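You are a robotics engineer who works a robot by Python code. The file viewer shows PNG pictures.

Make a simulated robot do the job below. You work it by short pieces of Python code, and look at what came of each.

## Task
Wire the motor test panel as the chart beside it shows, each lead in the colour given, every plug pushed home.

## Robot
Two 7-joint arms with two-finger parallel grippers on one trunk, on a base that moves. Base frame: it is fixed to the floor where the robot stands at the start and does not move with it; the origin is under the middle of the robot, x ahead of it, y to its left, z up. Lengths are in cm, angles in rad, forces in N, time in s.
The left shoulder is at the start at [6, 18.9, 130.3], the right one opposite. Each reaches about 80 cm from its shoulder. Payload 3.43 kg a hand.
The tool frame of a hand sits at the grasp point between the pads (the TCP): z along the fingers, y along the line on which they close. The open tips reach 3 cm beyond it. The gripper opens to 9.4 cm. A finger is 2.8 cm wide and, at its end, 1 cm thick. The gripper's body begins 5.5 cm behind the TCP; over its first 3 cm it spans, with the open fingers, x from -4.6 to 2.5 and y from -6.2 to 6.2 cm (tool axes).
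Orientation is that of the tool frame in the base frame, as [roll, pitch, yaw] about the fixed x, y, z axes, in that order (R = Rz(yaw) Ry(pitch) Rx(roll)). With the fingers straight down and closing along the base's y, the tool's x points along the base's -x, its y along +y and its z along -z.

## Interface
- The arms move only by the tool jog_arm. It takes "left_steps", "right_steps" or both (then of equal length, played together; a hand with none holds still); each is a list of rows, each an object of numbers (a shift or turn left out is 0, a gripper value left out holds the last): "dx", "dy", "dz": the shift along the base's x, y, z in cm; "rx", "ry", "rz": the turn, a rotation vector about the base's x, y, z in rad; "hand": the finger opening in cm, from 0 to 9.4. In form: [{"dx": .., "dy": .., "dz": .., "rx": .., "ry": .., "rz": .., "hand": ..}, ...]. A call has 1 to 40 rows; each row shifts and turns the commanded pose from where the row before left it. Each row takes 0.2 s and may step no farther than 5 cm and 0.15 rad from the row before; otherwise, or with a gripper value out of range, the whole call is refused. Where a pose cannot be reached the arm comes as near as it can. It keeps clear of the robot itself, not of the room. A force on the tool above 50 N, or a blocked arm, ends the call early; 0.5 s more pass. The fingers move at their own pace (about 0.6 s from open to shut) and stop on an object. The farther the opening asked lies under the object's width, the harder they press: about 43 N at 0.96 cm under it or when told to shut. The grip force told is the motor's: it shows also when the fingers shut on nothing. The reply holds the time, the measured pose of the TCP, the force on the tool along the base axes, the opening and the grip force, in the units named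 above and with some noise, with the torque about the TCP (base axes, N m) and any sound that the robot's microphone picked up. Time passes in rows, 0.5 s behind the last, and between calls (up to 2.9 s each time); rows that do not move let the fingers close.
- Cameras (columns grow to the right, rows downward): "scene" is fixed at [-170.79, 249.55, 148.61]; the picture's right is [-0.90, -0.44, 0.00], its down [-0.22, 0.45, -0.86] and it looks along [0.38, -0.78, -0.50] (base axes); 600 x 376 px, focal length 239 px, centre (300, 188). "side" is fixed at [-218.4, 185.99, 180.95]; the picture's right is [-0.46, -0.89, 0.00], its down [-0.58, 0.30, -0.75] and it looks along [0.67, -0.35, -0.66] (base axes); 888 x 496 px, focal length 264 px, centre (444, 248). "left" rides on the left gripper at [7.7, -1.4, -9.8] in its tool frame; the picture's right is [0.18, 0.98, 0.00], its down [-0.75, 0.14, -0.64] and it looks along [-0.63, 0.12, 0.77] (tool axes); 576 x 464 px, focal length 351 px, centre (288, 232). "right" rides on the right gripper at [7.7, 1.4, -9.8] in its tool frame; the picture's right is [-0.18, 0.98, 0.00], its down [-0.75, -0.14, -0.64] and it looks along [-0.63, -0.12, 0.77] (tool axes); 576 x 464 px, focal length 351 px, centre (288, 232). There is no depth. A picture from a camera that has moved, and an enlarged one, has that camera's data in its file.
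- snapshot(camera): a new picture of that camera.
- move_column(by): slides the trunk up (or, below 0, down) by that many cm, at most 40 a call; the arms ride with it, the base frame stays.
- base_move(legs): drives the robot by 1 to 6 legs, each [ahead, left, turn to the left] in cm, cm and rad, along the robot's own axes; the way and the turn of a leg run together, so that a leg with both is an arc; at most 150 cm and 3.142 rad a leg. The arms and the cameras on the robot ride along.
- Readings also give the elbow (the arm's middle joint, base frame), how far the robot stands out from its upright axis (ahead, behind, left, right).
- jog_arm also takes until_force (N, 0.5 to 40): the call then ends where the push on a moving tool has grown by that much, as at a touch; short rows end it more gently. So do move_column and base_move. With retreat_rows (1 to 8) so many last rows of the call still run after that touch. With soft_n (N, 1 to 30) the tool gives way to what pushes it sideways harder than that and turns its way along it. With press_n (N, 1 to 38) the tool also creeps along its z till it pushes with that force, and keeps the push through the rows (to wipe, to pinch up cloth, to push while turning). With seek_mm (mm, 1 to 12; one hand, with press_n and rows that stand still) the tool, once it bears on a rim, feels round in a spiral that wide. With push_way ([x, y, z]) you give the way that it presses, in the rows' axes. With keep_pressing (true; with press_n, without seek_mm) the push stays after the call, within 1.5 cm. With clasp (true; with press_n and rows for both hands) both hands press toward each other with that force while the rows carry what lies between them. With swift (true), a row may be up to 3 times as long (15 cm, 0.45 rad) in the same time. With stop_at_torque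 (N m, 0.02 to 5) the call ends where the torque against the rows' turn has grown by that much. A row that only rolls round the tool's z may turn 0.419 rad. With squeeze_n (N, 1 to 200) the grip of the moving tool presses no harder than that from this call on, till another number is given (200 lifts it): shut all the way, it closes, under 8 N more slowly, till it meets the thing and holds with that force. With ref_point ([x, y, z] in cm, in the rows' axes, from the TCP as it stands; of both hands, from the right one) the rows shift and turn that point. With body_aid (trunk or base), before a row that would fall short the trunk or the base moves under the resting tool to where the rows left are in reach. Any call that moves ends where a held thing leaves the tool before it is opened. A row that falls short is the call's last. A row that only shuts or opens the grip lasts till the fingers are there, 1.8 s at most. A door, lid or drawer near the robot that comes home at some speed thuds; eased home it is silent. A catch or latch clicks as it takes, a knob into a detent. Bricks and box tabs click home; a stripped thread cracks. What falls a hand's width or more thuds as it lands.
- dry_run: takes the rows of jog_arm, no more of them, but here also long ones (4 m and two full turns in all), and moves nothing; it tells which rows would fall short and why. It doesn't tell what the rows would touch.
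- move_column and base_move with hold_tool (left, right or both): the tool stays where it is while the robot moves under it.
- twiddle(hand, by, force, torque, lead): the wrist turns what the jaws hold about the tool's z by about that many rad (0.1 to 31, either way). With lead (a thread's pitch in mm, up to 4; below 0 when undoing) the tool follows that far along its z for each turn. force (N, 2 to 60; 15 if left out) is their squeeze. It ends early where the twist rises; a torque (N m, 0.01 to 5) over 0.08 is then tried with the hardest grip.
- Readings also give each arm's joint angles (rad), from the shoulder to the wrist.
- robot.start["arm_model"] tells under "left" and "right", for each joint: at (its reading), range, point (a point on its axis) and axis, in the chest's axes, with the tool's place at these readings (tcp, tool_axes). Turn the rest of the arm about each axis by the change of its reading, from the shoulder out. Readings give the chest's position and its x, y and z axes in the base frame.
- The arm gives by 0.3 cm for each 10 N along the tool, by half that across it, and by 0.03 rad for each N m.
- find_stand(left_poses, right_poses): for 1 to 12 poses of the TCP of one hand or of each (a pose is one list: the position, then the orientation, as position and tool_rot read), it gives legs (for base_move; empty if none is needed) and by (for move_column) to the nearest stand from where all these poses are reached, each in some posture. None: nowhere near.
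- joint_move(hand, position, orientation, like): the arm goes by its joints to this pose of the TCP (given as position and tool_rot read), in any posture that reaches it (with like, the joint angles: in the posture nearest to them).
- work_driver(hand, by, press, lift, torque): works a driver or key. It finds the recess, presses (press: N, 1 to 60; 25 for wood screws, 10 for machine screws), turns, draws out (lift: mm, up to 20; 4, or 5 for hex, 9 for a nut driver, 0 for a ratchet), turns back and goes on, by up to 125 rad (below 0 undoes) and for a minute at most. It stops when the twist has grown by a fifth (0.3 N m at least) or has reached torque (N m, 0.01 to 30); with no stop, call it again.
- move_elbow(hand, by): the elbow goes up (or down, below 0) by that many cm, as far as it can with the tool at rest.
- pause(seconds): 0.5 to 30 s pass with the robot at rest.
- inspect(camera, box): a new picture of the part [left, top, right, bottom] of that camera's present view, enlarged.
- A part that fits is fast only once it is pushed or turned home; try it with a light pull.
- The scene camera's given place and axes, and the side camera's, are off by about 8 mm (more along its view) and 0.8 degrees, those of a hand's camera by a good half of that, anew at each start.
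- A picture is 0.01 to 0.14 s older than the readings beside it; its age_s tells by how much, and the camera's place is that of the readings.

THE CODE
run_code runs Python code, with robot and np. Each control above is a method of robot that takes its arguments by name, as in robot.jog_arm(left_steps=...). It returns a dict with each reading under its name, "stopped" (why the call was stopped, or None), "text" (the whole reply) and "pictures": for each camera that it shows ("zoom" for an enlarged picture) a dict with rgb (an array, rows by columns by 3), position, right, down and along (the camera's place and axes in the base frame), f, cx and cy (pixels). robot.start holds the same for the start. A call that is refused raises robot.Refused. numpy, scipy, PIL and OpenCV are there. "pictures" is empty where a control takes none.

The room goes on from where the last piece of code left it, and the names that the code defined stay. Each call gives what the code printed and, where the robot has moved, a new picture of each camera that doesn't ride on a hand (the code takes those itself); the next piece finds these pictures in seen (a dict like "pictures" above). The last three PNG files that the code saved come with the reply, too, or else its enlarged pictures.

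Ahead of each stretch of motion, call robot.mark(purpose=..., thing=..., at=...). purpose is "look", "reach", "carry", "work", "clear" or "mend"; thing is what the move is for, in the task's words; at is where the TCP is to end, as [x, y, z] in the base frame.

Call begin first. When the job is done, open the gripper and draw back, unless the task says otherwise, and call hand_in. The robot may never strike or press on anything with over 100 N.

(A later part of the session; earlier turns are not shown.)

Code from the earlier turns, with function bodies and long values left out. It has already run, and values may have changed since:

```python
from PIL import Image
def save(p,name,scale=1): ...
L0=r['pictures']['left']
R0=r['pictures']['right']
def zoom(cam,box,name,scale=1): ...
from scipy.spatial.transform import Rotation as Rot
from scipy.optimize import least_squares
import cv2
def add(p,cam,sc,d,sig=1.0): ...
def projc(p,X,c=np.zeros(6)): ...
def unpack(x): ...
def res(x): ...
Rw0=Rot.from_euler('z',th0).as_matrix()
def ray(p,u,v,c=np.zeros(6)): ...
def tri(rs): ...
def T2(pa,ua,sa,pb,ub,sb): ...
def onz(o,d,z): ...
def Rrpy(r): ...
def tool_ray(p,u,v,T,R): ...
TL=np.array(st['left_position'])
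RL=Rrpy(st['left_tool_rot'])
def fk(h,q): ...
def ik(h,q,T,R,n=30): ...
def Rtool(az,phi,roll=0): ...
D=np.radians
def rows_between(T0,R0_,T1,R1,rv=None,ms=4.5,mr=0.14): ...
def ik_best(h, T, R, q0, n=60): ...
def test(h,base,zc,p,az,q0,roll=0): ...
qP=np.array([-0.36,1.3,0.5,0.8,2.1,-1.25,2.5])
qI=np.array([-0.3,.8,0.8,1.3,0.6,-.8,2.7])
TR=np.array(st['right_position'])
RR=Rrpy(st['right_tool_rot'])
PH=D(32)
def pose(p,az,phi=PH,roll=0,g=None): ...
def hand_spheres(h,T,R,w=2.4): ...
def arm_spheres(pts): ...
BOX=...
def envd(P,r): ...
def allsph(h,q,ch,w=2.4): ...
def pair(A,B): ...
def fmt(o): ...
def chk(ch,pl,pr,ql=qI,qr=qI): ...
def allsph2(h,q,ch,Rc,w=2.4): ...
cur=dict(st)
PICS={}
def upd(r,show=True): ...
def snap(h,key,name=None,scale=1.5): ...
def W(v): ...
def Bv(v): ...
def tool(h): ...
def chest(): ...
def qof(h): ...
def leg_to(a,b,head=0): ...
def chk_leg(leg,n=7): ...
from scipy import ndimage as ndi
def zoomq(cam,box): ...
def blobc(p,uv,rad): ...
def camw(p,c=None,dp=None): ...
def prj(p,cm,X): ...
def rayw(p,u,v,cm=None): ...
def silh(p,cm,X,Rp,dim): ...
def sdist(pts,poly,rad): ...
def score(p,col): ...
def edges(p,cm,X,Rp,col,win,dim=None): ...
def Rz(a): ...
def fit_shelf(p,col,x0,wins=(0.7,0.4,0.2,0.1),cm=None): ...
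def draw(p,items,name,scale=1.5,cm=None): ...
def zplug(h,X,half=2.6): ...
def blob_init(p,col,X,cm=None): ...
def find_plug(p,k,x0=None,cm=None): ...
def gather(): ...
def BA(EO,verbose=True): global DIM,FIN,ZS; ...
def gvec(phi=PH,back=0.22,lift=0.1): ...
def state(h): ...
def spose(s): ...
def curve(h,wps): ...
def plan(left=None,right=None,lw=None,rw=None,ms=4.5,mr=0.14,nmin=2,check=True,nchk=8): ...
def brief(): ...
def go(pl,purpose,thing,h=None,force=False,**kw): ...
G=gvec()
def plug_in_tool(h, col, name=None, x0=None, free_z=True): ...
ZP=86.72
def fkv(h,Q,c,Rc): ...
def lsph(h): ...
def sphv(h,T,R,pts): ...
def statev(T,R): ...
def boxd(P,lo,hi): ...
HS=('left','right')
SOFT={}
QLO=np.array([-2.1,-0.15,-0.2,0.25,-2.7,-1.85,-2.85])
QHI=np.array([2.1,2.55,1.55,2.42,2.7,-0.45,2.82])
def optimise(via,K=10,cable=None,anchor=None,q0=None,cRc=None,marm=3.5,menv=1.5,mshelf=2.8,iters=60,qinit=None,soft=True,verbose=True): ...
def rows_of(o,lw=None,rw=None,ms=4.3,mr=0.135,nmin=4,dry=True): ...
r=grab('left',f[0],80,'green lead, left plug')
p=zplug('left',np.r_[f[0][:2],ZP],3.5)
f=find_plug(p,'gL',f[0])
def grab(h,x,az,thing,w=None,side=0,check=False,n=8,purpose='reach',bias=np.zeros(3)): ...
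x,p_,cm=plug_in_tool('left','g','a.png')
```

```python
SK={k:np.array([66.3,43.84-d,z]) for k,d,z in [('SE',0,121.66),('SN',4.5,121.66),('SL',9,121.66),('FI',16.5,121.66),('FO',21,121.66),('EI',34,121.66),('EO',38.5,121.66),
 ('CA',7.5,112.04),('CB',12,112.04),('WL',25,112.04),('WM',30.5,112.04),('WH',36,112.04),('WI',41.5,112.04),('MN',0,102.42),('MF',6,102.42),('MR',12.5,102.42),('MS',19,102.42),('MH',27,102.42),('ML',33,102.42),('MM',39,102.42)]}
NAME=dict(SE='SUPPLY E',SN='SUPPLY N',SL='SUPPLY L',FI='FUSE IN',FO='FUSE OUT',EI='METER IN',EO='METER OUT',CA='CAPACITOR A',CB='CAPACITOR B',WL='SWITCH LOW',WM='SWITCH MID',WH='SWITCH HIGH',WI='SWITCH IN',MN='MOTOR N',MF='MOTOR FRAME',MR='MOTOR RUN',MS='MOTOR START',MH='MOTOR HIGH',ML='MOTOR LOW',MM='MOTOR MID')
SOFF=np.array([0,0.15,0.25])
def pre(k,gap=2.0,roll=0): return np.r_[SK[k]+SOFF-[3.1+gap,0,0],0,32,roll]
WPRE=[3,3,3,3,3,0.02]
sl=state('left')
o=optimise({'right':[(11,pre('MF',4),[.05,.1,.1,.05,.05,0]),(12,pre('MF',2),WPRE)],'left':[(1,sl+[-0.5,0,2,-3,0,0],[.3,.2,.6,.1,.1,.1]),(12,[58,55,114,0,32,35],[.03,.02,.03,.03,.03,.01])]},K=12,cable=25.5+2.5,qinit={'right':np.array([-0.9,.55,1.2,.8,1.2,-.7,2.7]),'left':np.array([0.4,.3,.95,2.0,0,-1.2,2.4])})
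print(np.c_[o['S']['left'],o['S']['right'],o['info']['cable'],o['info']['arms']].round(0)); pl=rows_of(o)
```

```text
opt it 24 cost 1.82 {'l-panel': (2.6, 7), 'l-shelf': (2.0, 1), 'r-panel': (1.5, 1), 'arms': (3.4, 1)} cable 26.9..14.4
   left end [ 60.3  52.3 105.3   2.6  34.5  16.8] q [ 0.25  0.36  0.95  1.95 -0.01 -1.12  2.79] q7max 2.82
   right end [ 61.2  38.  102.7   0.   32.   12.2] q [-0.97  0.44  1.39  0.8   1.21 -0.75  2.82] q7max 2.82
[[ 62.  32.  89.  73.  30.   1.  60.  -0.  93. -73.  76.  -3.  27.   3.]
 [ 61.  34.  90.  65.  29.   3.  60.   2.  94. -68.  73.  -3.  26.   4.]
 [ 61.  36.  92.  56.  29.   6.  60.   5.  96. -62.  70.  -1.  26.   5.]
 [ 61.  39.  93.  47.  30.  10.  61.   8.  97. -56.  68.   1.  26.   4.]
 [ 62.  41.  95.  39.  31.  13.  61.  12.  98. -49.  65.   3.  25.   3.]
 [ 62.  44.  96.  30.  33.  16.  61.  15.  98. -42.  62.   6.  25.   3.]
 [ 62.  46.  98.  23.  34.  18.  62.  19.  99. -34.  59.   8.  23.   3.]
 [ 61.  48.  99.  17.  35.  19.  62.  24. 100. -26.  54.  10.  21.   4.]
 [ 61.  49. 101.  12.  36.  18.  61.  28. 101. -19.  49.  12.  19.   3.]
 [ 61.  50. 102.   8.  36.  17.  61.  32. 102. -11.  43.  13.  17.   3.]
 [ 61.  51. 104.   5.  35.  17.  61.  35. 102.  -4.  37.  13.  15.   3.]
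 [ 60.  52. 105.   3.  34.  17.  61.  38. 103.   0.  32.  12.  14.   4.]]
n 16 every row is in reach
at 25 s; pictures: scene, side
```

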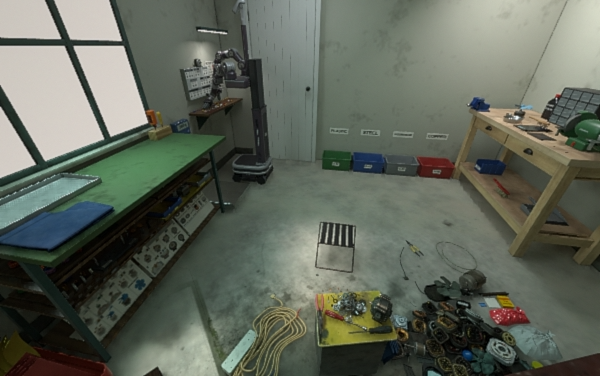

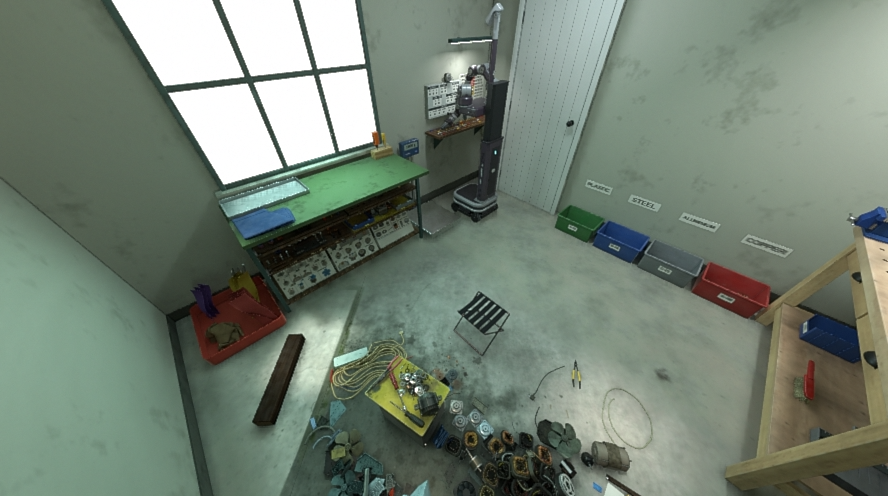

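```python
import inspect as _insp
src='''
def optimise(via,K=10,cable=None,anchor=None,q0=None,cRc=None,marm=3.5,menv=3.0,mend=1.5,mshelf=2.8,iters=60,qinit=None,soft=True,verbose=True):
    c,Rc=cRc or chest(); q0=q0 or {h:qof(h) for h in HS}; mv=[h for h in HS if h in via]; nv=7*len(mv)
    off={h:(np.zeros(3) if cRc else tool(h)[0]-fkv(h,q0[h][None],c,Rc)[0][0]) for h in HS}
    def geo(Q):
        o={}
        for h in HS:
            q=Q[:,7*mv.index(h):7*mv.index(h)+7] if h in mv else np.tile(q0[h],(len(Q),1))
            T,R,pts=fkv(h,q,c+off[h],Rc); o[h]=(q,T,R,statev(T,R),*sphv(h,T,R,pts))
        return o
    x0=np.concatenate([q0[h] for h in mv]); g0=geo(x0[None]); ks=np.arange(1,K+1)
    boxes=[(k,*v,(np.minimum(mshelf+0.8,mshelf+0.5*(K-ks)) if k=='shelf' else np.full(K,3.5) if k in('door','side') else np.minimum(menv,mend+0.8*(K-ks))),3.0) for k,v in BOX.items()]+([(k,*v,np.minimum(1.0,-1.5+1.0*(K-ks)),0.5) for k,v in SOFT.items()] if soft else [])
    d0={(h,b[0]):boxd(g0[h][4][0],b[1],b[2])-g0[h][5] for h in mv for b in boxes}
    def feat(Q,kk,rep=False):
        g=geo(Q); lin=[];pen=[]; info={}
        for h in mv:
            q,T,R,s,P,r=g[h]; lin+=[s[:,:3]*0.06,R.reshape(-1,9)*0.55,q*0.35]
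            pen+=[np.maximum(0,q-QHI)*6,np.maximum(0,QLO-q)*6]
            for b in boxes:
                d=boxd(P,b[1],b[2])-r; m=np.minimum(b[3][kk][:,None],d0[h,b[0]][None]+(kk[:,None]+1)*(1.3 if b[0]=='shelf' else 0.7))
                pen.append(np.linalg.norm(np.maximum(0,m-d),axis=1)[:,None]*b[4]*0.3); info[h[0]+'-'+b[0]]=d.min(1)
            d=boxd((P[:,:-12]-c)@Rc,[-12,-28,-22],[14,28,-3])-r[:-12]; pen.append(np.linalg.norm(np.maximum(0,2-d),axis=1)[:,None]); info[h[0]+'-chest']=d.min(1)
            for k,s_,w in via[h]: pen.append((kk==k-1)[:,None]*(s-np.array(s_,float))*np.array(w,float)*[1,1,1,.3,.3,.3])
        A,B=g['left'],g['right']; d=np.linalg.norm(A[4][:,:,None]-B[4][:,None],axis=3)-A[5][:,None]-B[5][None]
        pen.append(np.linalg.norm(np.maximum(0,marm-d).reshape(len(Q),-1),axis=1)[:,None]*0.6); info['arms']=d.min((1,2))
        if cable:
            rear=lambda h:g[h][1]+g[h][2]@(G+Rtool(0,PH).T@[-4.0,0,0])
            L=np.linalg.norm(rear(anchor[0])-np.array(anchor[1]) if anchor else rear('left')-rear('right'),axis=1)
            pen.append(np.maximum(0,L-cable)[:,None]*1.0); info['cable']=L
        if rep: return g,info
        return np.concatenate(lin,1),np.concatenate(pen,1)
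    kk=np.arange(K); l0=feat(x0[None],kk[:1])[0]
    D1=np.eye(K+1)[1:]-np.eye(K+1)[:-1]; D2=D1[1:]-D1[:-1]; DD=np.vstack([D1,1.5*D2])*np.sqrt(K/10)
    def resid(Q): l,p=feat(Q,kk); return np.r_[(DD@np.vstack([l0,l])).ravel(),p.ravel()]
    Q=np.tile(x0,(K,1)) if qinit is None else x0+np.outer(ks/K,np.concatenate([qinit.get(h,q0[h]) for h in mv])-x0)
    r=resid(Q); lam=1.0
    for it in range(iters):
        E=np.concatenate([Q[None]+1e-5*np.eye(nv)[:,None],Q[None]]).reshape(-1,nv); l,p=feat(E,np.tile(kk,nv+1)); l=l.reshape(nv+1,K,-1); p=p.reshape(nv+1,K,-1)
        dl=((l[:-1]-l[-1])/1e-5).transpose(1,2,0); dp=((p[:-1]-p[-1])/1e-5).transpose(1,2,0)
        J=np.vstack([np.einsum('rk,kfv->rfkv',DD[:,1:],dl).reshape(-1,K*nv),np.einsum('rk,kfv->rfkv',np.eye(K),dp).reshape(-1,K*nv)])
        H=J.T@J; gr=J.T@r; old=r@r
        for tr in range(10):
            Qn=Q-np.linalg.solve(H+lam*np.eye(K*nv),gr).reshape(K,nv); rn=resid(Qn)
            if rn@rn<old: Q,r=Qn,rn; lam=max(lam/3,1e-3); break
            lam*=4
        if it>20 and old-r@r<1e-4*old: break
    g,info=feat(Q,kk,True)
    if verbose:
        print('opt it',it,'cost',round(r@r,2),{k:(round(float(v.min()),1),int(v.argmin())+1) for k,v in info.items() if k!='cable' and (v.min()<2.7 or k=='arms')},('cable %.1f..%.1f'%(info['cable'].max(),info['cable'][-1])) if cable else '')
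        for h in mv: print('  ',h,'end',g[h][3][-1].round(1),'q',g[h][0][-1])
    return dict(S={h:g[h][3] for h in mv},q={h:g[h][0][-1] for h in HS},info=info,via=via,K=K,cost=r@r)
'''
exec(src)
def show(o,step=1): print(np.column_stack([o['S'][h] for h in o['S']]+[o['info'][k] for k in('cable','arms') if k in o['info']]).round(0).astype(int)[step-1::step])
o=optimise({'right':[(11,pre('MF',4),[.05,.1,.1,.05,.05,0]),(12,pre('MF',2),WPRE)],'left':[(1,sl+[-0.5,0,2,-3,0,0],[.3,.2,.6,.1,.1,.1]),(12,[58,55,120,0,32,35],[.03,.03,.12,.03,.03,.01])]},K=12,cable=28,qinit={'right':np.array([-0.9,.55,1.2,.8,1.2,-.7,2.7]),'left':np.array([0.4,.3,.6,2.1,0,-1.0,2.4])})
show(o); pl=rows_of(o)
```

```text
opt it 59 cost 41.7 {'l-shelf': (2.4, 1), 'l-chest': (1.2, 4), 'r-panel': (2.3, 12), 'arms': (3.5, 11)} cable 28.0..22.8
   left end [ 57.5  52.7 118.7 -10.   47.6  31.4] q [ 0.2  -0.11  0.62  2.3   0.19 -0.56  2.33]
   right end [ 61.2  38.  102.7   0.   32.  -15.8] q [-1.05  0.87  0.64  1.19  1.52 -0.95  2.3 ]
[[ 61  33  89  64  38   2  57   3  95 -60  82  -9  26   4]
 [ 58  36 102  45  49   2  54   8  99 -43  85 -12  24   7]
 [ 53  40 116  31  52 -10  52  12 101 -25  88 -13  28  13]
 [ 45  39 124  41  39 -45  52  15 103  -9  89 -12  27  13]
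 [ 43  40 109 -18 -51 -49  52  19 104   4  87 -12  20  14]
 [ 41  42 103 -18 -39 -35  53  22 105  13  83 -14  23  17]
 [ 44  46 102 -21 -16 -23  55  25 105  19  76 -17  25  17]
 [ 49  48 104 -21   9 -11  56  28 104  20  68 -19  24  14]
 [ 52  50 107 -18  28   3  57  31 104  18  58 -21  22  11]
 [ 55  51 110 -15  40  16  59  34 104  12  48 -20  20   5]
 [ 56  52 114 -12  46  26  60  36 103   6  39 -19  20   3]
 [ 57  53 119 -10  48  31  61  38 103   0  32 -16  23   3]]
Traceback (most recent call last):
  File "code38", line 58, in <module>
    show(o); pl=rows_of(o)
                ~~~~~~~^^^
  File "code32", line 95, in rows_of
    dl=dl+0.1*dl.mean(); L=np.r_[0,np.cumsum(dl)]; n=int(max(nmin,np.ceil(L[-1])+1)); assert n<=40,n
                                                                                             ^^^^^
AssertionError: 47
at 25 s; pictures: none, as the robot has not moved
```

```python
def guess(h,s,cRc=None,q0=None):
    c,Rc=cRc or chest(); T,R=spose(np.array(s,float)); az=s[3]*(1 if h=='left' else -1)
    return ik_best(h,Rc.T@(T-c),Rc.T@R,qP if az>40 else qI,30)[0]
def opt(via,**kw):
    g={h:guess(h,via[h][-1][1],kw.get('cRc')) for h in via}; q0=kw.get('q0') or {h:qof(h) for h in HS}
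    os_=[optimise(via,qinit=qi,verbose=False,**kw) for qi in(None,g,{h:(g[h]+q0[h])/2 for h in g})]
    o=min(os_,key=lambda o:o['cost']); info=o['info']
    print('costs',[round(x['cost'],2) for x in os_],{k:(round(float(v.min()),1),int(v.argmin())+1) for k,v in info.items() if k!='cable' and (v.min()<2.7 or k=='arms')},('cable %.1f..%.1f'%(info['cable'].max(),info['cable'][-1])) if 'cable' in info else '')
    for h in via: print('  ',h,'end',o['S'][h][-1].round(1),'q',o['q'][h])
    return o
o=opt({'right':[(11,pre('MF',4),[.05,.1,.1,.05,.05,0]),(12,pre('MF',2),WPRE)],'left':[(1,sl+[-0.5,0,2,-3,0,0],[.3,.2,.6,.1,.1,.1]),(12,[59,55,116,0,32,35],[.03,.03,.06,.03,.03,.01])]},K=12,cable=28)
show(o); pl=rows_of(o)
```

```text
costs [np.float64(18.17), np.float64(1.98), np.float64(2.23)] {'l-shelf': (2.0, 1), 'r-panel': (2.3, 1), 'arms': (3.4, 1)} cable 26.8..17.2
   right end [ 61.2  38.  102.7  -0.   32.    3.4] q [-1.    0.54  1.21  0.89  1.33 -0.8   2.63]
   left end [ 58.9  51.4 113.3  -1.2  27.2  21.3] q [ 0.3   0.05  1.    2.12 -0.14 -1.16  2.73]
[[ 62  32  89  71  30   0  59   0  93 -73  76  -4  27   3]
 [ 61  34  91  61  29   2  58   3  94 -67  73  -5  26   4]
 [ 61  36  93  50  28   6  58   6  95 -61  70  -4  25   4]
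 [ 61  38  96  40  27  10  59  10  96 -55  67  -2  24   4]
 [ 61  41  98  30  28  14  59  13  97 -48  64  -1  23   4]
 [ 60  43 100  22  28  17  60  17  98 -40  61   1  22   4]
 [ 60  45 102  14  29  19  60  21  99 -33  57   2  21   3]
 [ 60  46 105   9  29  19  60  25 100 -25  53   4  20   4]
 [ 59  48 107   4  28  19  60  29 100 -18  48   5  19   3]
 [ 59  49 109   1  28  20  61  32 101 -11  43   5  18   3]
 [ 59  50 111   0  28  20  61  36 102  -5  37   5  17   4]
 [ 59  51 113  -1  27  21  61  38 103   0  32   3  17   5]]
n 17 every row is in reach
at 25 s; pictures: scene, side
```

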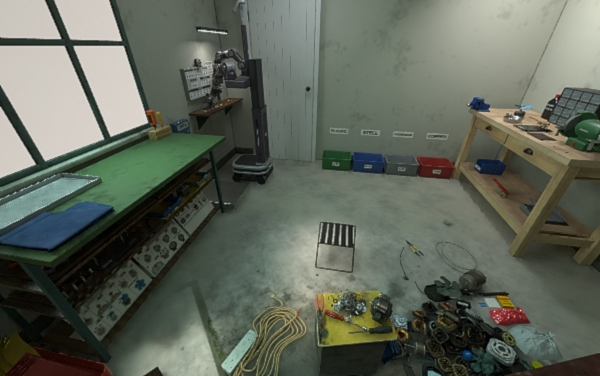

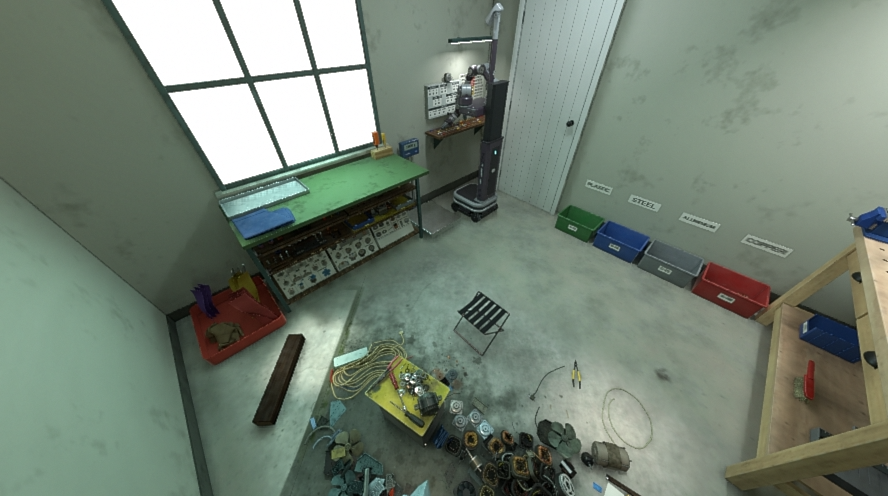

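```python
go(pl,'carry','green lead to MOTOR FRAME','right')
snap('right','R7','r.png'); snap('left','L7')
PICS['R7a']=zoomq('right',[200,50,380,195]); save(PICS['R7a'],'b.png',1.5)
zoom('scene',[176,60,226,112],'a.png',2)
for h in HS:
    x,p_,cm=plug_in_tool(h,'g'); print('fw,left,up',x[:3],'deg',np.degrees(x[3:]))
```

```text
left [ 58.87  51.37 113.13  -0.99  27.37  21.15] w 1.1 F [0.  0.1 0. ] q [ 0.28 -0.23  1.31  1.94 -0.13 -1.    2.75]
right [ 61.26  38.15 102.64  -0.36  32.13   3.56] w 1.08 F [1.4 0.  0.1] q [-0.99  0.52  1.25  0.85  1.35 -0.8   2.61]
a.png 7.23 times; it has an f, cx and cy of its own (376, 600, 3) 1729.5 1015.8 925.5
fw,left,up [ 0.1   0.29 -0.05] deg [ 0.49  0.7  -0.27]
fw,left,up [ 0.1   0.18 -0.  ] deg [-0.8  -0.34  0.6 ]
at 30 s; pictures: scene, side, r.png, b.png, a.png
```

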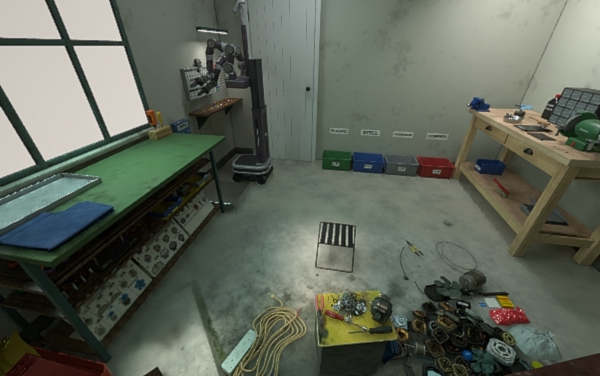

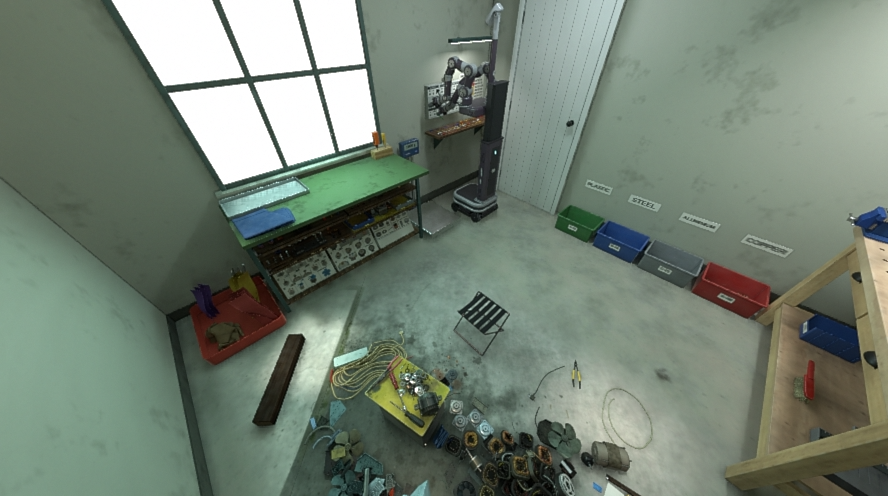

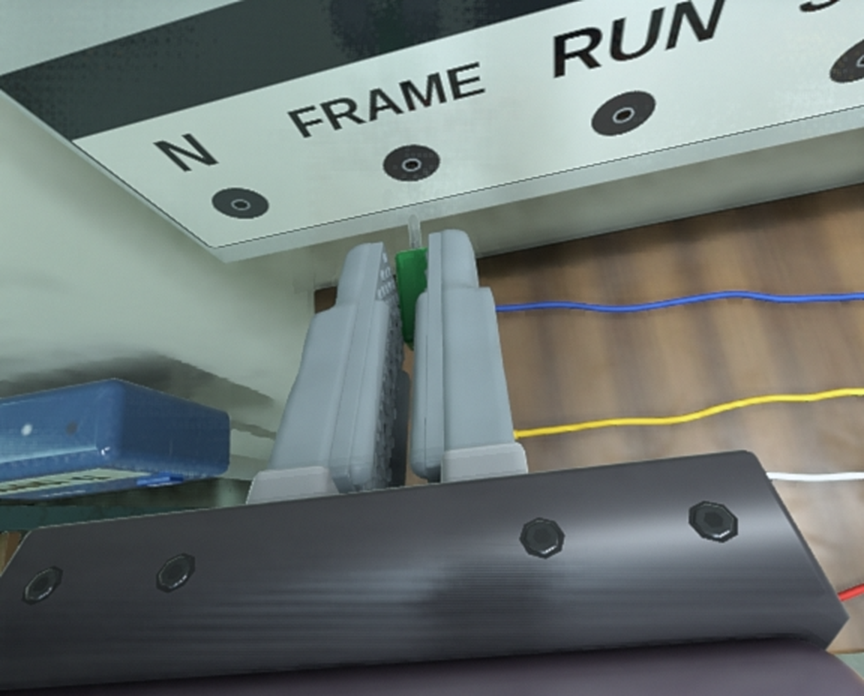

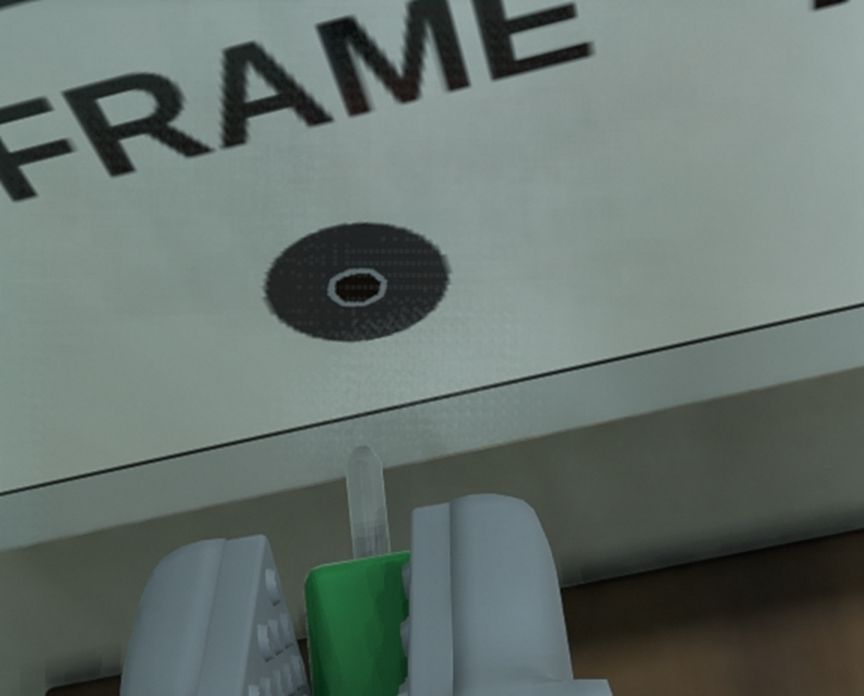

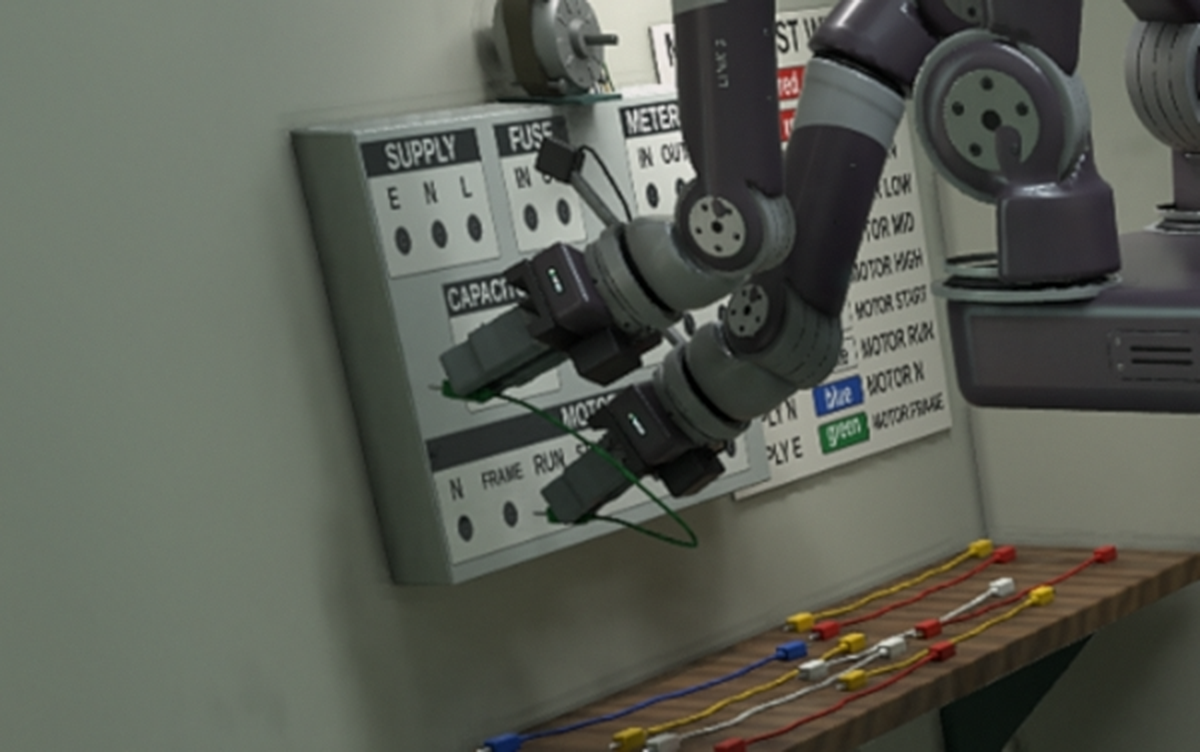

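```python
RD=0.85
def sock_edges(p,cm,S,rad,win):
    g=p.get('gray')
    if g is None: g=p['gray']=ndi.gaussian_filter(p['rgb'].astype(float).max(2),0.6)
    out=[]; fr=np.linspace(-win,win,41)
    for t in np.linspace(0,2*np.pi,40,endpoint=False):
        d=np.array([0,np.cos(t),np.sin(t)]); uv,z=prj(p,cm,S+np.outer(rad+fr,d))
        if z.min()<1 or uv.min()<1 or uv[:,0].max()>g.shape[1]-1 or uv[:,1].max()>g.shape[0]-1: continue
        v=ndi.map_coordinates(g,[uv[:,1]-.5,uv[:,0]-.5],order=1); lo,hi=v[:8].mean(),v[-8:].mean()
        if hi<1.7*lo or hi-lo<25: continue
        m=(lo+hi)/2; k=np.where((v[:-1]<m)&(v[1:]>=m))[0]
        if len(k)!=1: continue
        k=k[0]; out.append(uv[k]+(uv[k+1]-uv[k])*(m-v[k])/(v[k+1]-v[k]))
    return np.array(out).reshape(-1,2)
def fit_panel(h,key,free_r=False,off0=None,name=None):
    full=robot.snapshot(camera=h)['pictures'][h]; full['hand']=h; cm=camw(full); off=np.array(SOFF if off0 is None else off0,float); pics=[]
    for k in SK:
        uv,z=prj(full,cm,SK[k]+off); u,v=uv[0]
        if z[0]>3 and 8<u<568 and 5<v<290: 
            u=np.clip(u,50,526); v=np.clip(v,41,423); pics.append((k,zoomq(h,[u-50,v-40,u+50,v+40])))
    # coarse: dark blob nearest the wanted socket
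    p=dict(pics)[key]; g=ndi.gaussian_filter(p['rgb'].astype(float).max(2),2); m=ndi.binary_fill_holes(g<0.55*np.percentile(g,70)); m=ndi.binary_opening(m,iterations=18); lab,n=ndi.label(m)
    if n:
        cen=np.array(ndi.center_of_mass(m,lab,range(1,n+1)))[:,::-1]+.5; dd=np.linalg.norm(cen-prj(p,cm,SK[key]+off)[0][0],axis=1); i=dd.argmin()
        if dd[i]<70: o_,d_=rayw(p,*cen[i],cm); X=o_+d_*(66.3+off[0]-o_[0])/d_[0]; off=X-SK[key]
    x=np.r_[off,RD,0,0]; pri=x.copy()
    def resk(y,k,p,pts):
        Rr=Rot.from_rotvec([y[4],0,y[5]]).as_matrix(); S=SK[key]+y[:3]+Rr@(SK[k]-SK[key]); d=np.c_[(pts[:,0]-p['cx'])/p['f'],(pts[:,1]-p['cy'])/p['f'],np.ones(len(pts))]@cm[1].T; n=Rr[:,0]
        X=cm[0]+d*(((S-cm[0])@n)/(d@n))[:,None]; return np.linalg.norm(X-S,axis=1)-y[3]
    for win in(0.42,0.3,0.2):
        Rr=Rot.from_rotvec([x[4],0,x[5]]).as_matrix()
        E=[(k,p,sock_edges(p,cm,SK[key]+x[:3]+Rr@(SK[k]-SK[key]),x[3],win)) for k,p in pics]; E=[e for e in E if len(e[2])>=8]
        def f(y):
            e=np.concatenate([resk(y,*q) for q in E])/(0.02 if win<0.4 else 0.08); return np.r_[np.sign(e)*np.sqrt(np.log1p(e*e)),(y[0]-pri[0])/0.2,(y[3]-RD)/(0.1 if free_r else 0.002),y[4:]/0.002]
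        s=least_squares(f,x); x=s.x
    sd=np.sqrt(np.diag(np.linalg.inv(s.jac.T@s.jac)))
    print('panel off',x[:3].round(3),'sd',sd[:3].round(3),'r %.3f'%x[3],'rot',np.degrees(x[4:]),[(q[0],len(q[2]),round(float(np.median(np.abs(resk(x,*q)))),3)) for q in E]); return SK[key]+x[:3],x
S,xx=fit_panel('right','MF',True)
xp,p_,cm_=plug_in_tool('right','g'); xp2,p2,cm2=plug_in_tool('left','g','b.png')
def plug_world(h,x):
    T,R=tool(h); R0_=Rtool(0,PH).T; return T+R@(G+R0_@x[:3]),R@R0_@Rot.from_rotvec(x[3:]).as_matrix()
X,Rp=plug_world('right',xp); print(X,Rp[:,0])
# pin length from the picture
p=PICS['R7a']; o_,d_=rayw(p,364/1.5,446/1.5); Xt,e=tri([(o_,d_),(X,Rp[:,0])]); print('pin tip beyond centre',(Xt-X)@Rp[:,0],e,'tip',Xt,'socket',S)
zs_=zoom('scene',[190,89,206,99],'a.png',2); zs_['hand']='scene'
print(prj(zs_,camw(zs_),np.array([SK['MF'],Xt-(S-SK['MF'])]))[0]*2)
```

```text
panel off [-0.26  0.34  0.24] sd [0.01 0.   0.01] r 0.908 rot [-0.1  -0.01] [('MN', 40, 0.005), ('MF', 40, 0.005), ('MR', 40, 0.005)]
[ 61.36  38.33 102.64] [1. 0. 0.]
pin tip beyond centre 2.858427923559076 [0.027502280614188468, 0.02750228061418621] tip [ 64.22  38.31 102.65] socket [ 66.04  38.18 102.66]
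a.png 16.00 times; it has an f, cx and cy of its own (376, 600, 3) 3826.9 1932.0 1692.0
[[496.95 425.8 ]
 [543.93 428.66]]
at 30 s; pictures: b.png, a.png
```

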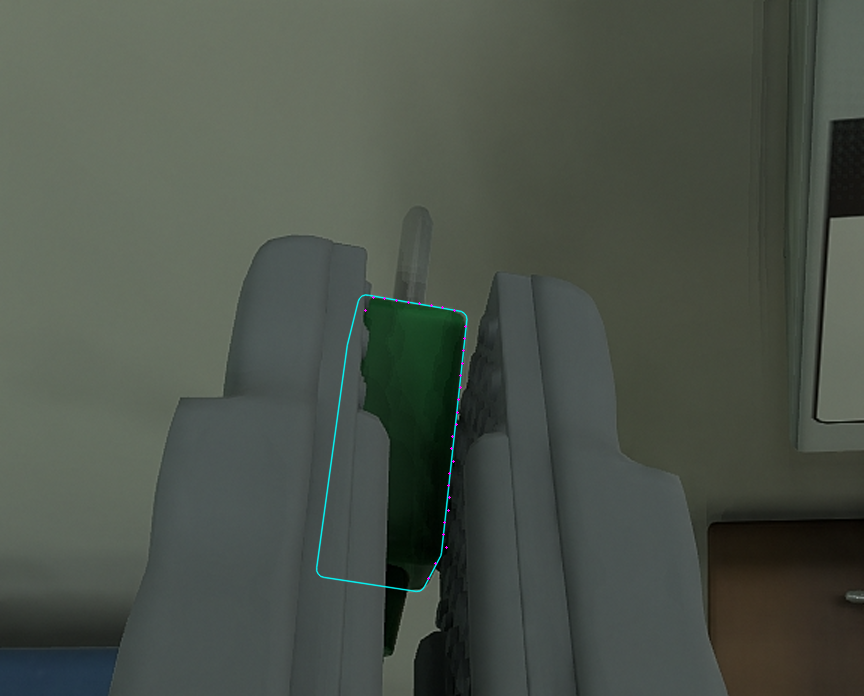

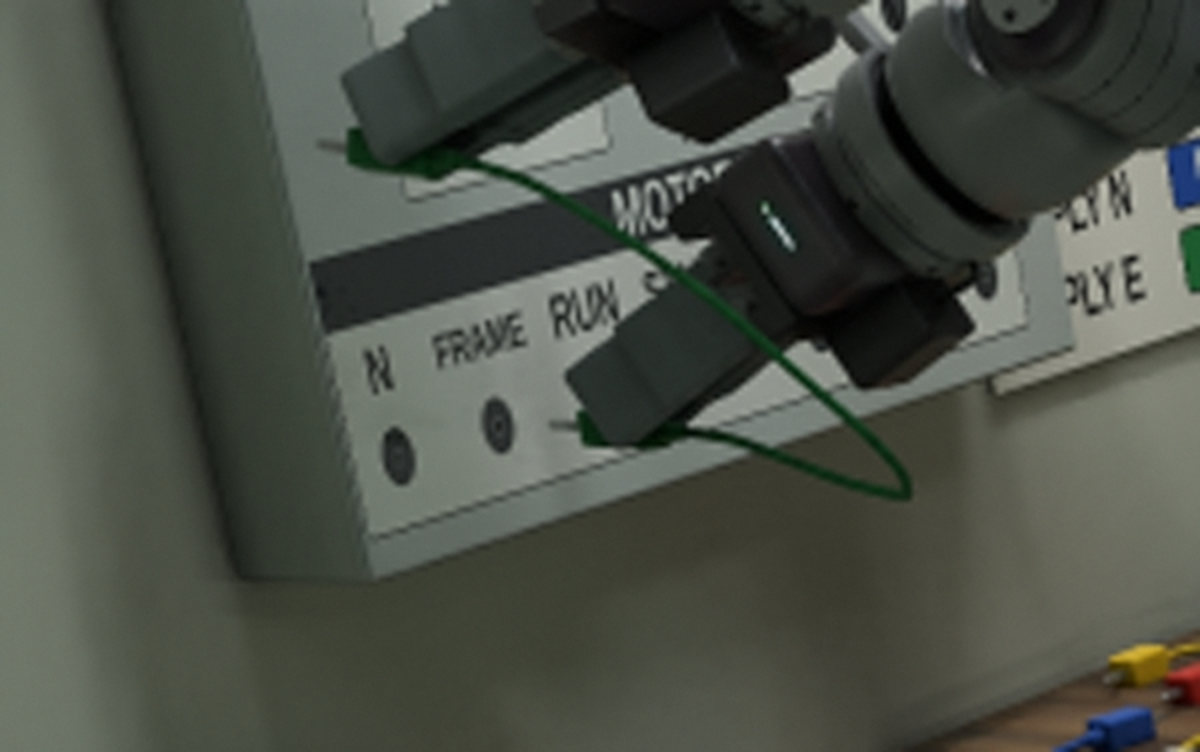

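```python
RD=0.908; SOFF=xx[:3].copy()
MOUNT={}
for h,p,T,R in(('left',L0,TL,RL),('right',R0,TR,RR)):
    Rm=R.T@np.array([p['right'],p['down'],p['along']]).T; MOUNT[h]=(R.T@(p['position']-T),Rot.from_matrix(Rm).as_matrix()); print(MOUNT[h][0])
def tool_from(p):
    h=p['hand']; Rc_=Rot.from_matrix(Rw0.T@np.array([p['right'],p['down'],p['along']]).T).as_matrix(); R=Rc_@MOUNT[h][1].T
    return W(p['position'])-R@MOUNT[h][0],R
TC={}
def refresh():
    for h in HS:
        p=robot.snapshot(camera=h)['pictures'][h]; p['hand']=h; TC[h]=tool_from(p)
def tool(h):
    if h not in TC: refresh()
    return TC[h]
def upd(r,show=False):
    for k,v in r.items():
        if k not in('pictures','text'): cur[k]=v
    TC.clear()
    if show: print(r['text'])
    return r
for h in HS: print(h,tool(h)[0],W(cur[h+'_position']))
for h in HS:
    x,p_,cm=plug_in_tool(h,'g'); print('fw,left,up',x[:3],'deg',np.degrees(x[3:]))
xp=x; X,Rp=plug_world('right',xp); Xt,e=tri([(o_,d_),(X,Rp[:,0])]); print((Xt-X)@Rp[:,0],e,'tip',Xt,'socket',S,Rp[:,0].round(3))
print(prj(zs_,camw(zs_),np.array([SK['MF'],Xt-(S-SK['MF'])]))[0]*2)
```

```text
[ 7.67 -1.31 -9.81]
[ 7.65  1.5  -9.76]
left [ 56.8   50.97 115.03] [ 56.67  50.66 115.04]
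right [ 59.21  38.19 104.8 ] [ 59.25  38.03 104.86]
fw,left,up [ 0.03 -0.01 -0.03] deg [ 0.11  0.08 -0.17]
fw,left,up [0.17 0.02 0.  ] deg [-0.73 -0.54  0.29]
2.851126181585028 [0.028713929441579418, 0.028713929441574068] tip [ 64.25  38.32 102.61] socket [ 66.04  38.18 102.66] [1.   0.   0.01]
[[496.95 425.8 ]
 [543.41 429.75]]
at 30 s; pictures: 124_zoom.png, 125_zoom.png
```

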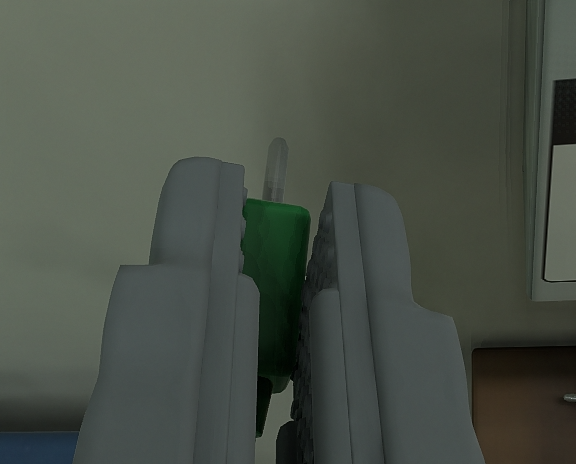

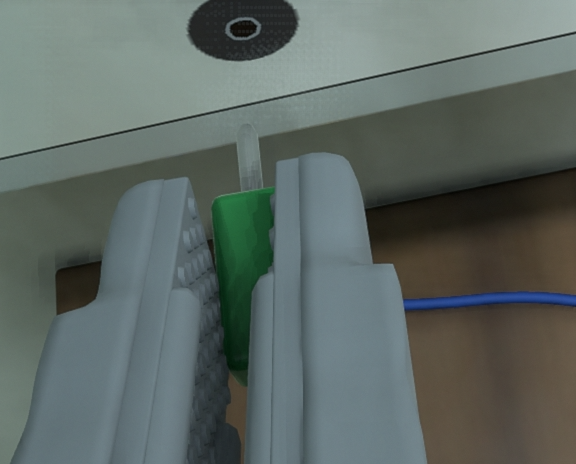

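```python
def side_check(h,xp,S,key,name,cams=('scene','side')):
    X,Rp=plug_world(h,xp); sh=SK[key]-S; ims=[]
    for cam in cams:
        p0=dict(robot.start['pictures'][cam]); p0['hand']=cam; uv,_=prj(p0,camw(p0),SK[key]-[2,0,0]); u,v=uv[0]
        p=zoomq(cam,[u-8,v-5,u+8,v+5]); cm=camw(p); sc=700/p['rgb'].shape[1]*2
        im=cv2.resize(p['rgb'].astype(np.uint8),None,fx=sc,fy=sc,interpolation=cv2.INTER_CUBIC); im=np.clip(im*1.3,0,255).astype(np.uint8)
        P=lambda Y:np.round((prj(p,cm,np.array(Y))[0]*sc-.5)*16).astype(np.int32)
        cv2.polylines(im,[P([SK[key]+RD*np.array([0,np.cos(t),np.sin(t)]) for t in np.linspace(0,6.28,30)])],True,(0,255,255),1,cv2.LINE_AA,4)
        for dz in(-.3,.3): cv2.polylines(im,[P([X+sh+Rp[:,0]*t+[0,0,dz] for t in(1.36,2.85)])],False,(255,0,255),1,cv2.LINE_AA,4)
        H,Wd=im.shape[:2]; ims.append(im[H//2-230:H//2+230,Wd//2-330:Wd//2+330])
    Image.fromarray(np.hstack(ims)).save(name)
side_check('right',xp,S,'MF','a.png')
```

```text
at 30 s; pictures: a.png
```

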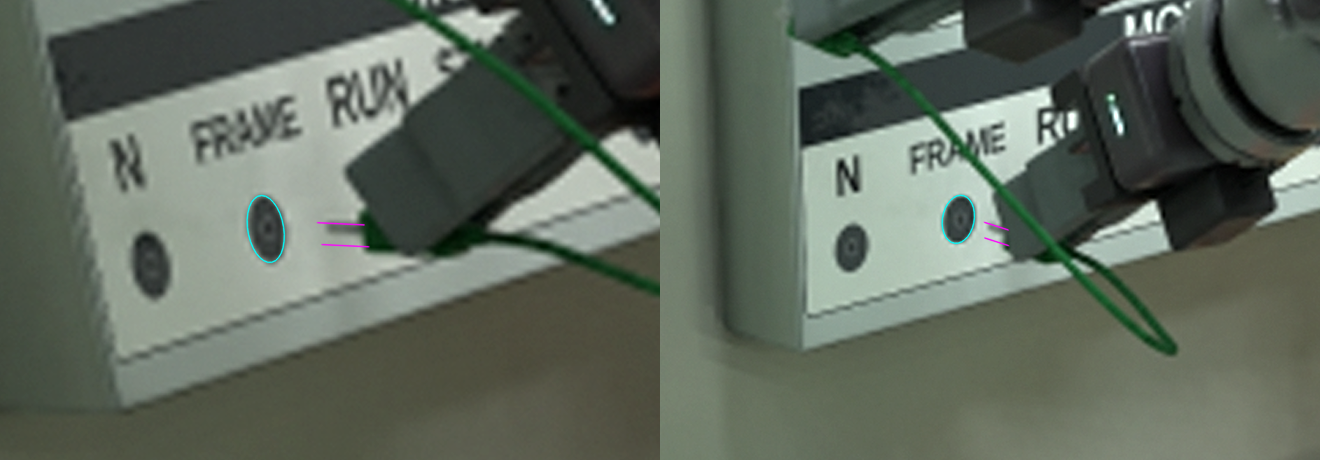

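```python
UPB={'left':0.13,'right':0.13}; TIP=2.85
def pin(h,col,name=None):
    x,p,cm=plug_in_tool(h,col,name); X,Rp=plug_world(h,x); o,_=camw(p); tip=X+Rp[:,0]*TIP
    T,R=tool(h); upv=R@Rtool(0,PH).T[:,2]; d=tip-o; want=UPB[h]-(x[2]-TIP*x[4])
    tip=tip+d*want/(d@upv); return tip,x
def lin(h,d,n,rv=np.zeros(3)):
    d=Bv(d)/n; rv=Bv(rv)/n; return [dict(dx=float(d[0]),dy=float(d[1]),dz=float(d[2]),rx=float(rv[0]),ry=float(rv[1]),rz=float(rv[2])) for _ in range(n)]
def jog(h,rows,purpose,thing,**kw):
    d=np.array([[r.get(k,0) for k in('dx','dy','dz')] for r in rows]).sum(0)
    robot.mark(purpose=purpose,thing=thing,at=[float(v) for v in Bv(tool(h)[0])+d]); r=upd(robot.jog_arm(**{h+'_steps':rows},**kw))
    for l in r['text'].split('\n'):
        if not l.startswith(('time','left_','right_','trunk','robot x','stands','chest','stops so','left joints','right joints')): print('  >>',l)
    print(h,state(h),'w',cur[h+'_width'],'F',W(cur[h+'_ft_force']).round(1),'M',W(cur[h+'_moment']).round(2)); return r
tip,xp=pin('right','g'); d=S-[0.3,0,0]-tip; print(tip,d)
jog('right',lin('right',d*[0.6,1,1],2)+lin('right',d*[0.4,0,0],2),'carry','green plug to MOTOR FRAME')
S,xx=fit_panel('right','MF'); tip,xp=pin('right','g'); print('socket-tip',S-tip)
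side_check('right',xp,S,'MF','a.png'); zoom('right',[235,100,335,181],'b.png',1.3)
```

```text
[ 64.18  38.33 102.72] [ 1.55 -0.15 -0.06]
right [ 62.88  38.14 102.64  -0.15  31.99   3.71] w 1.08 F [-0.4  0.2  0.2] M [-0.01  0.05  0.02]
panel off [-0.26  0.3   0.36] sd [0.01 0.   0.01] r 0.908 rot [-0.1  -0.07] [('MN', 40, 0.005), ('MF', 39, 0.005), ('MR', 40, 0.005)]
socket-tip [0.22 0.   0.01]
b.png 5.73 times; it has an f, cx and cy of its own (464, 576, 3) 2011.2 305.2 756.1
at 31 s; pictures: scene, side, a.png, b.png
```

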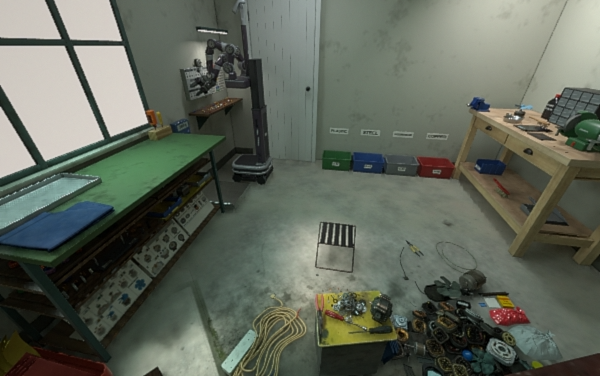

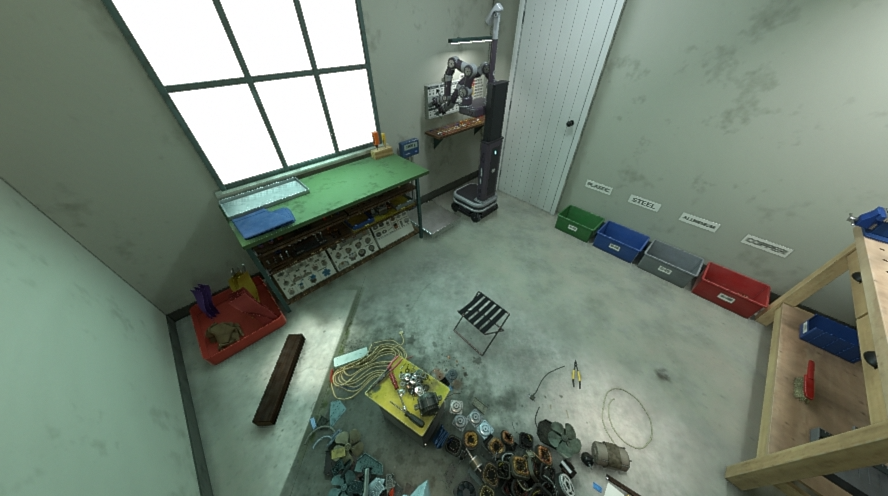

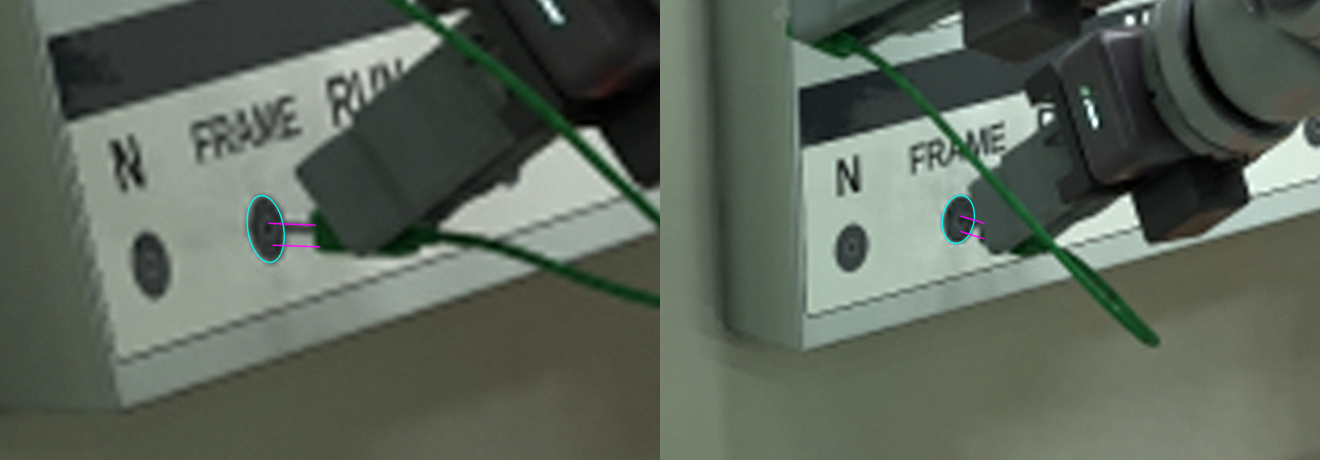

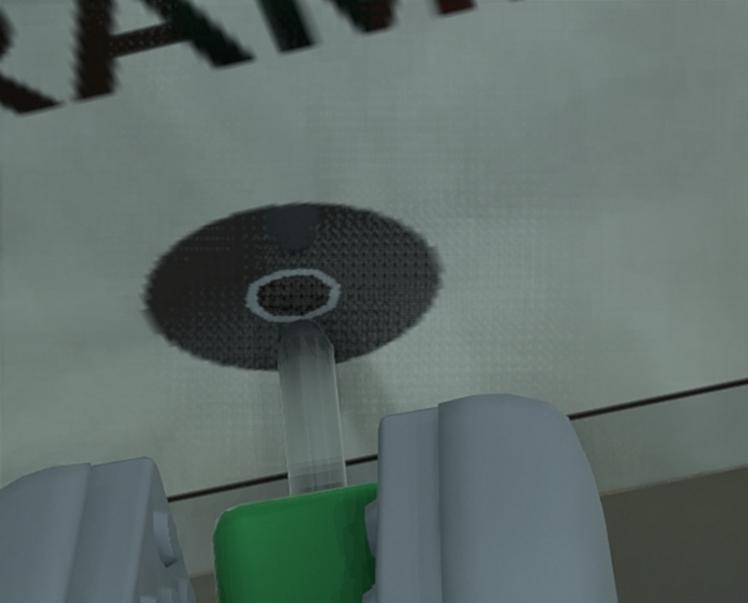

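```python
s0=state('right')
r=jog('right',lin('right',[2.3,0,0],12),'work','push the green plug into MOTOR FRAME',until_force=15)
print('travel',state('right')[:3]-s0[:3],'expected home at',(S-tip)[0]+1.5)
x,p_,cm=plug_in_tool('right','g'); print(x[:3],np.degrees(x[3:]))
side_check('right',x,S,'MF','a.png'); zoom('right',[235,110,335,191],'b.png',1.3)
```

```text
>> heard: snap
right [ 64.61  38.15 102.58   0.27  32.34   3.67] w 1.08 F [-12.    1.4  -0.2] M [0.03 0.3  0.07]
travel [ 1.73  0.01 -0.06] expected home at 1.7176632470286108
[0.18 0.02 0.01] [-0.24 -1.03  0.12]
b.png 5.73 times; it has an f, cx and cy of its own (464, 576, 3) 2011.2 305.2 698.9
at 34 s; pictures: scene, side, a.png, b.png
```

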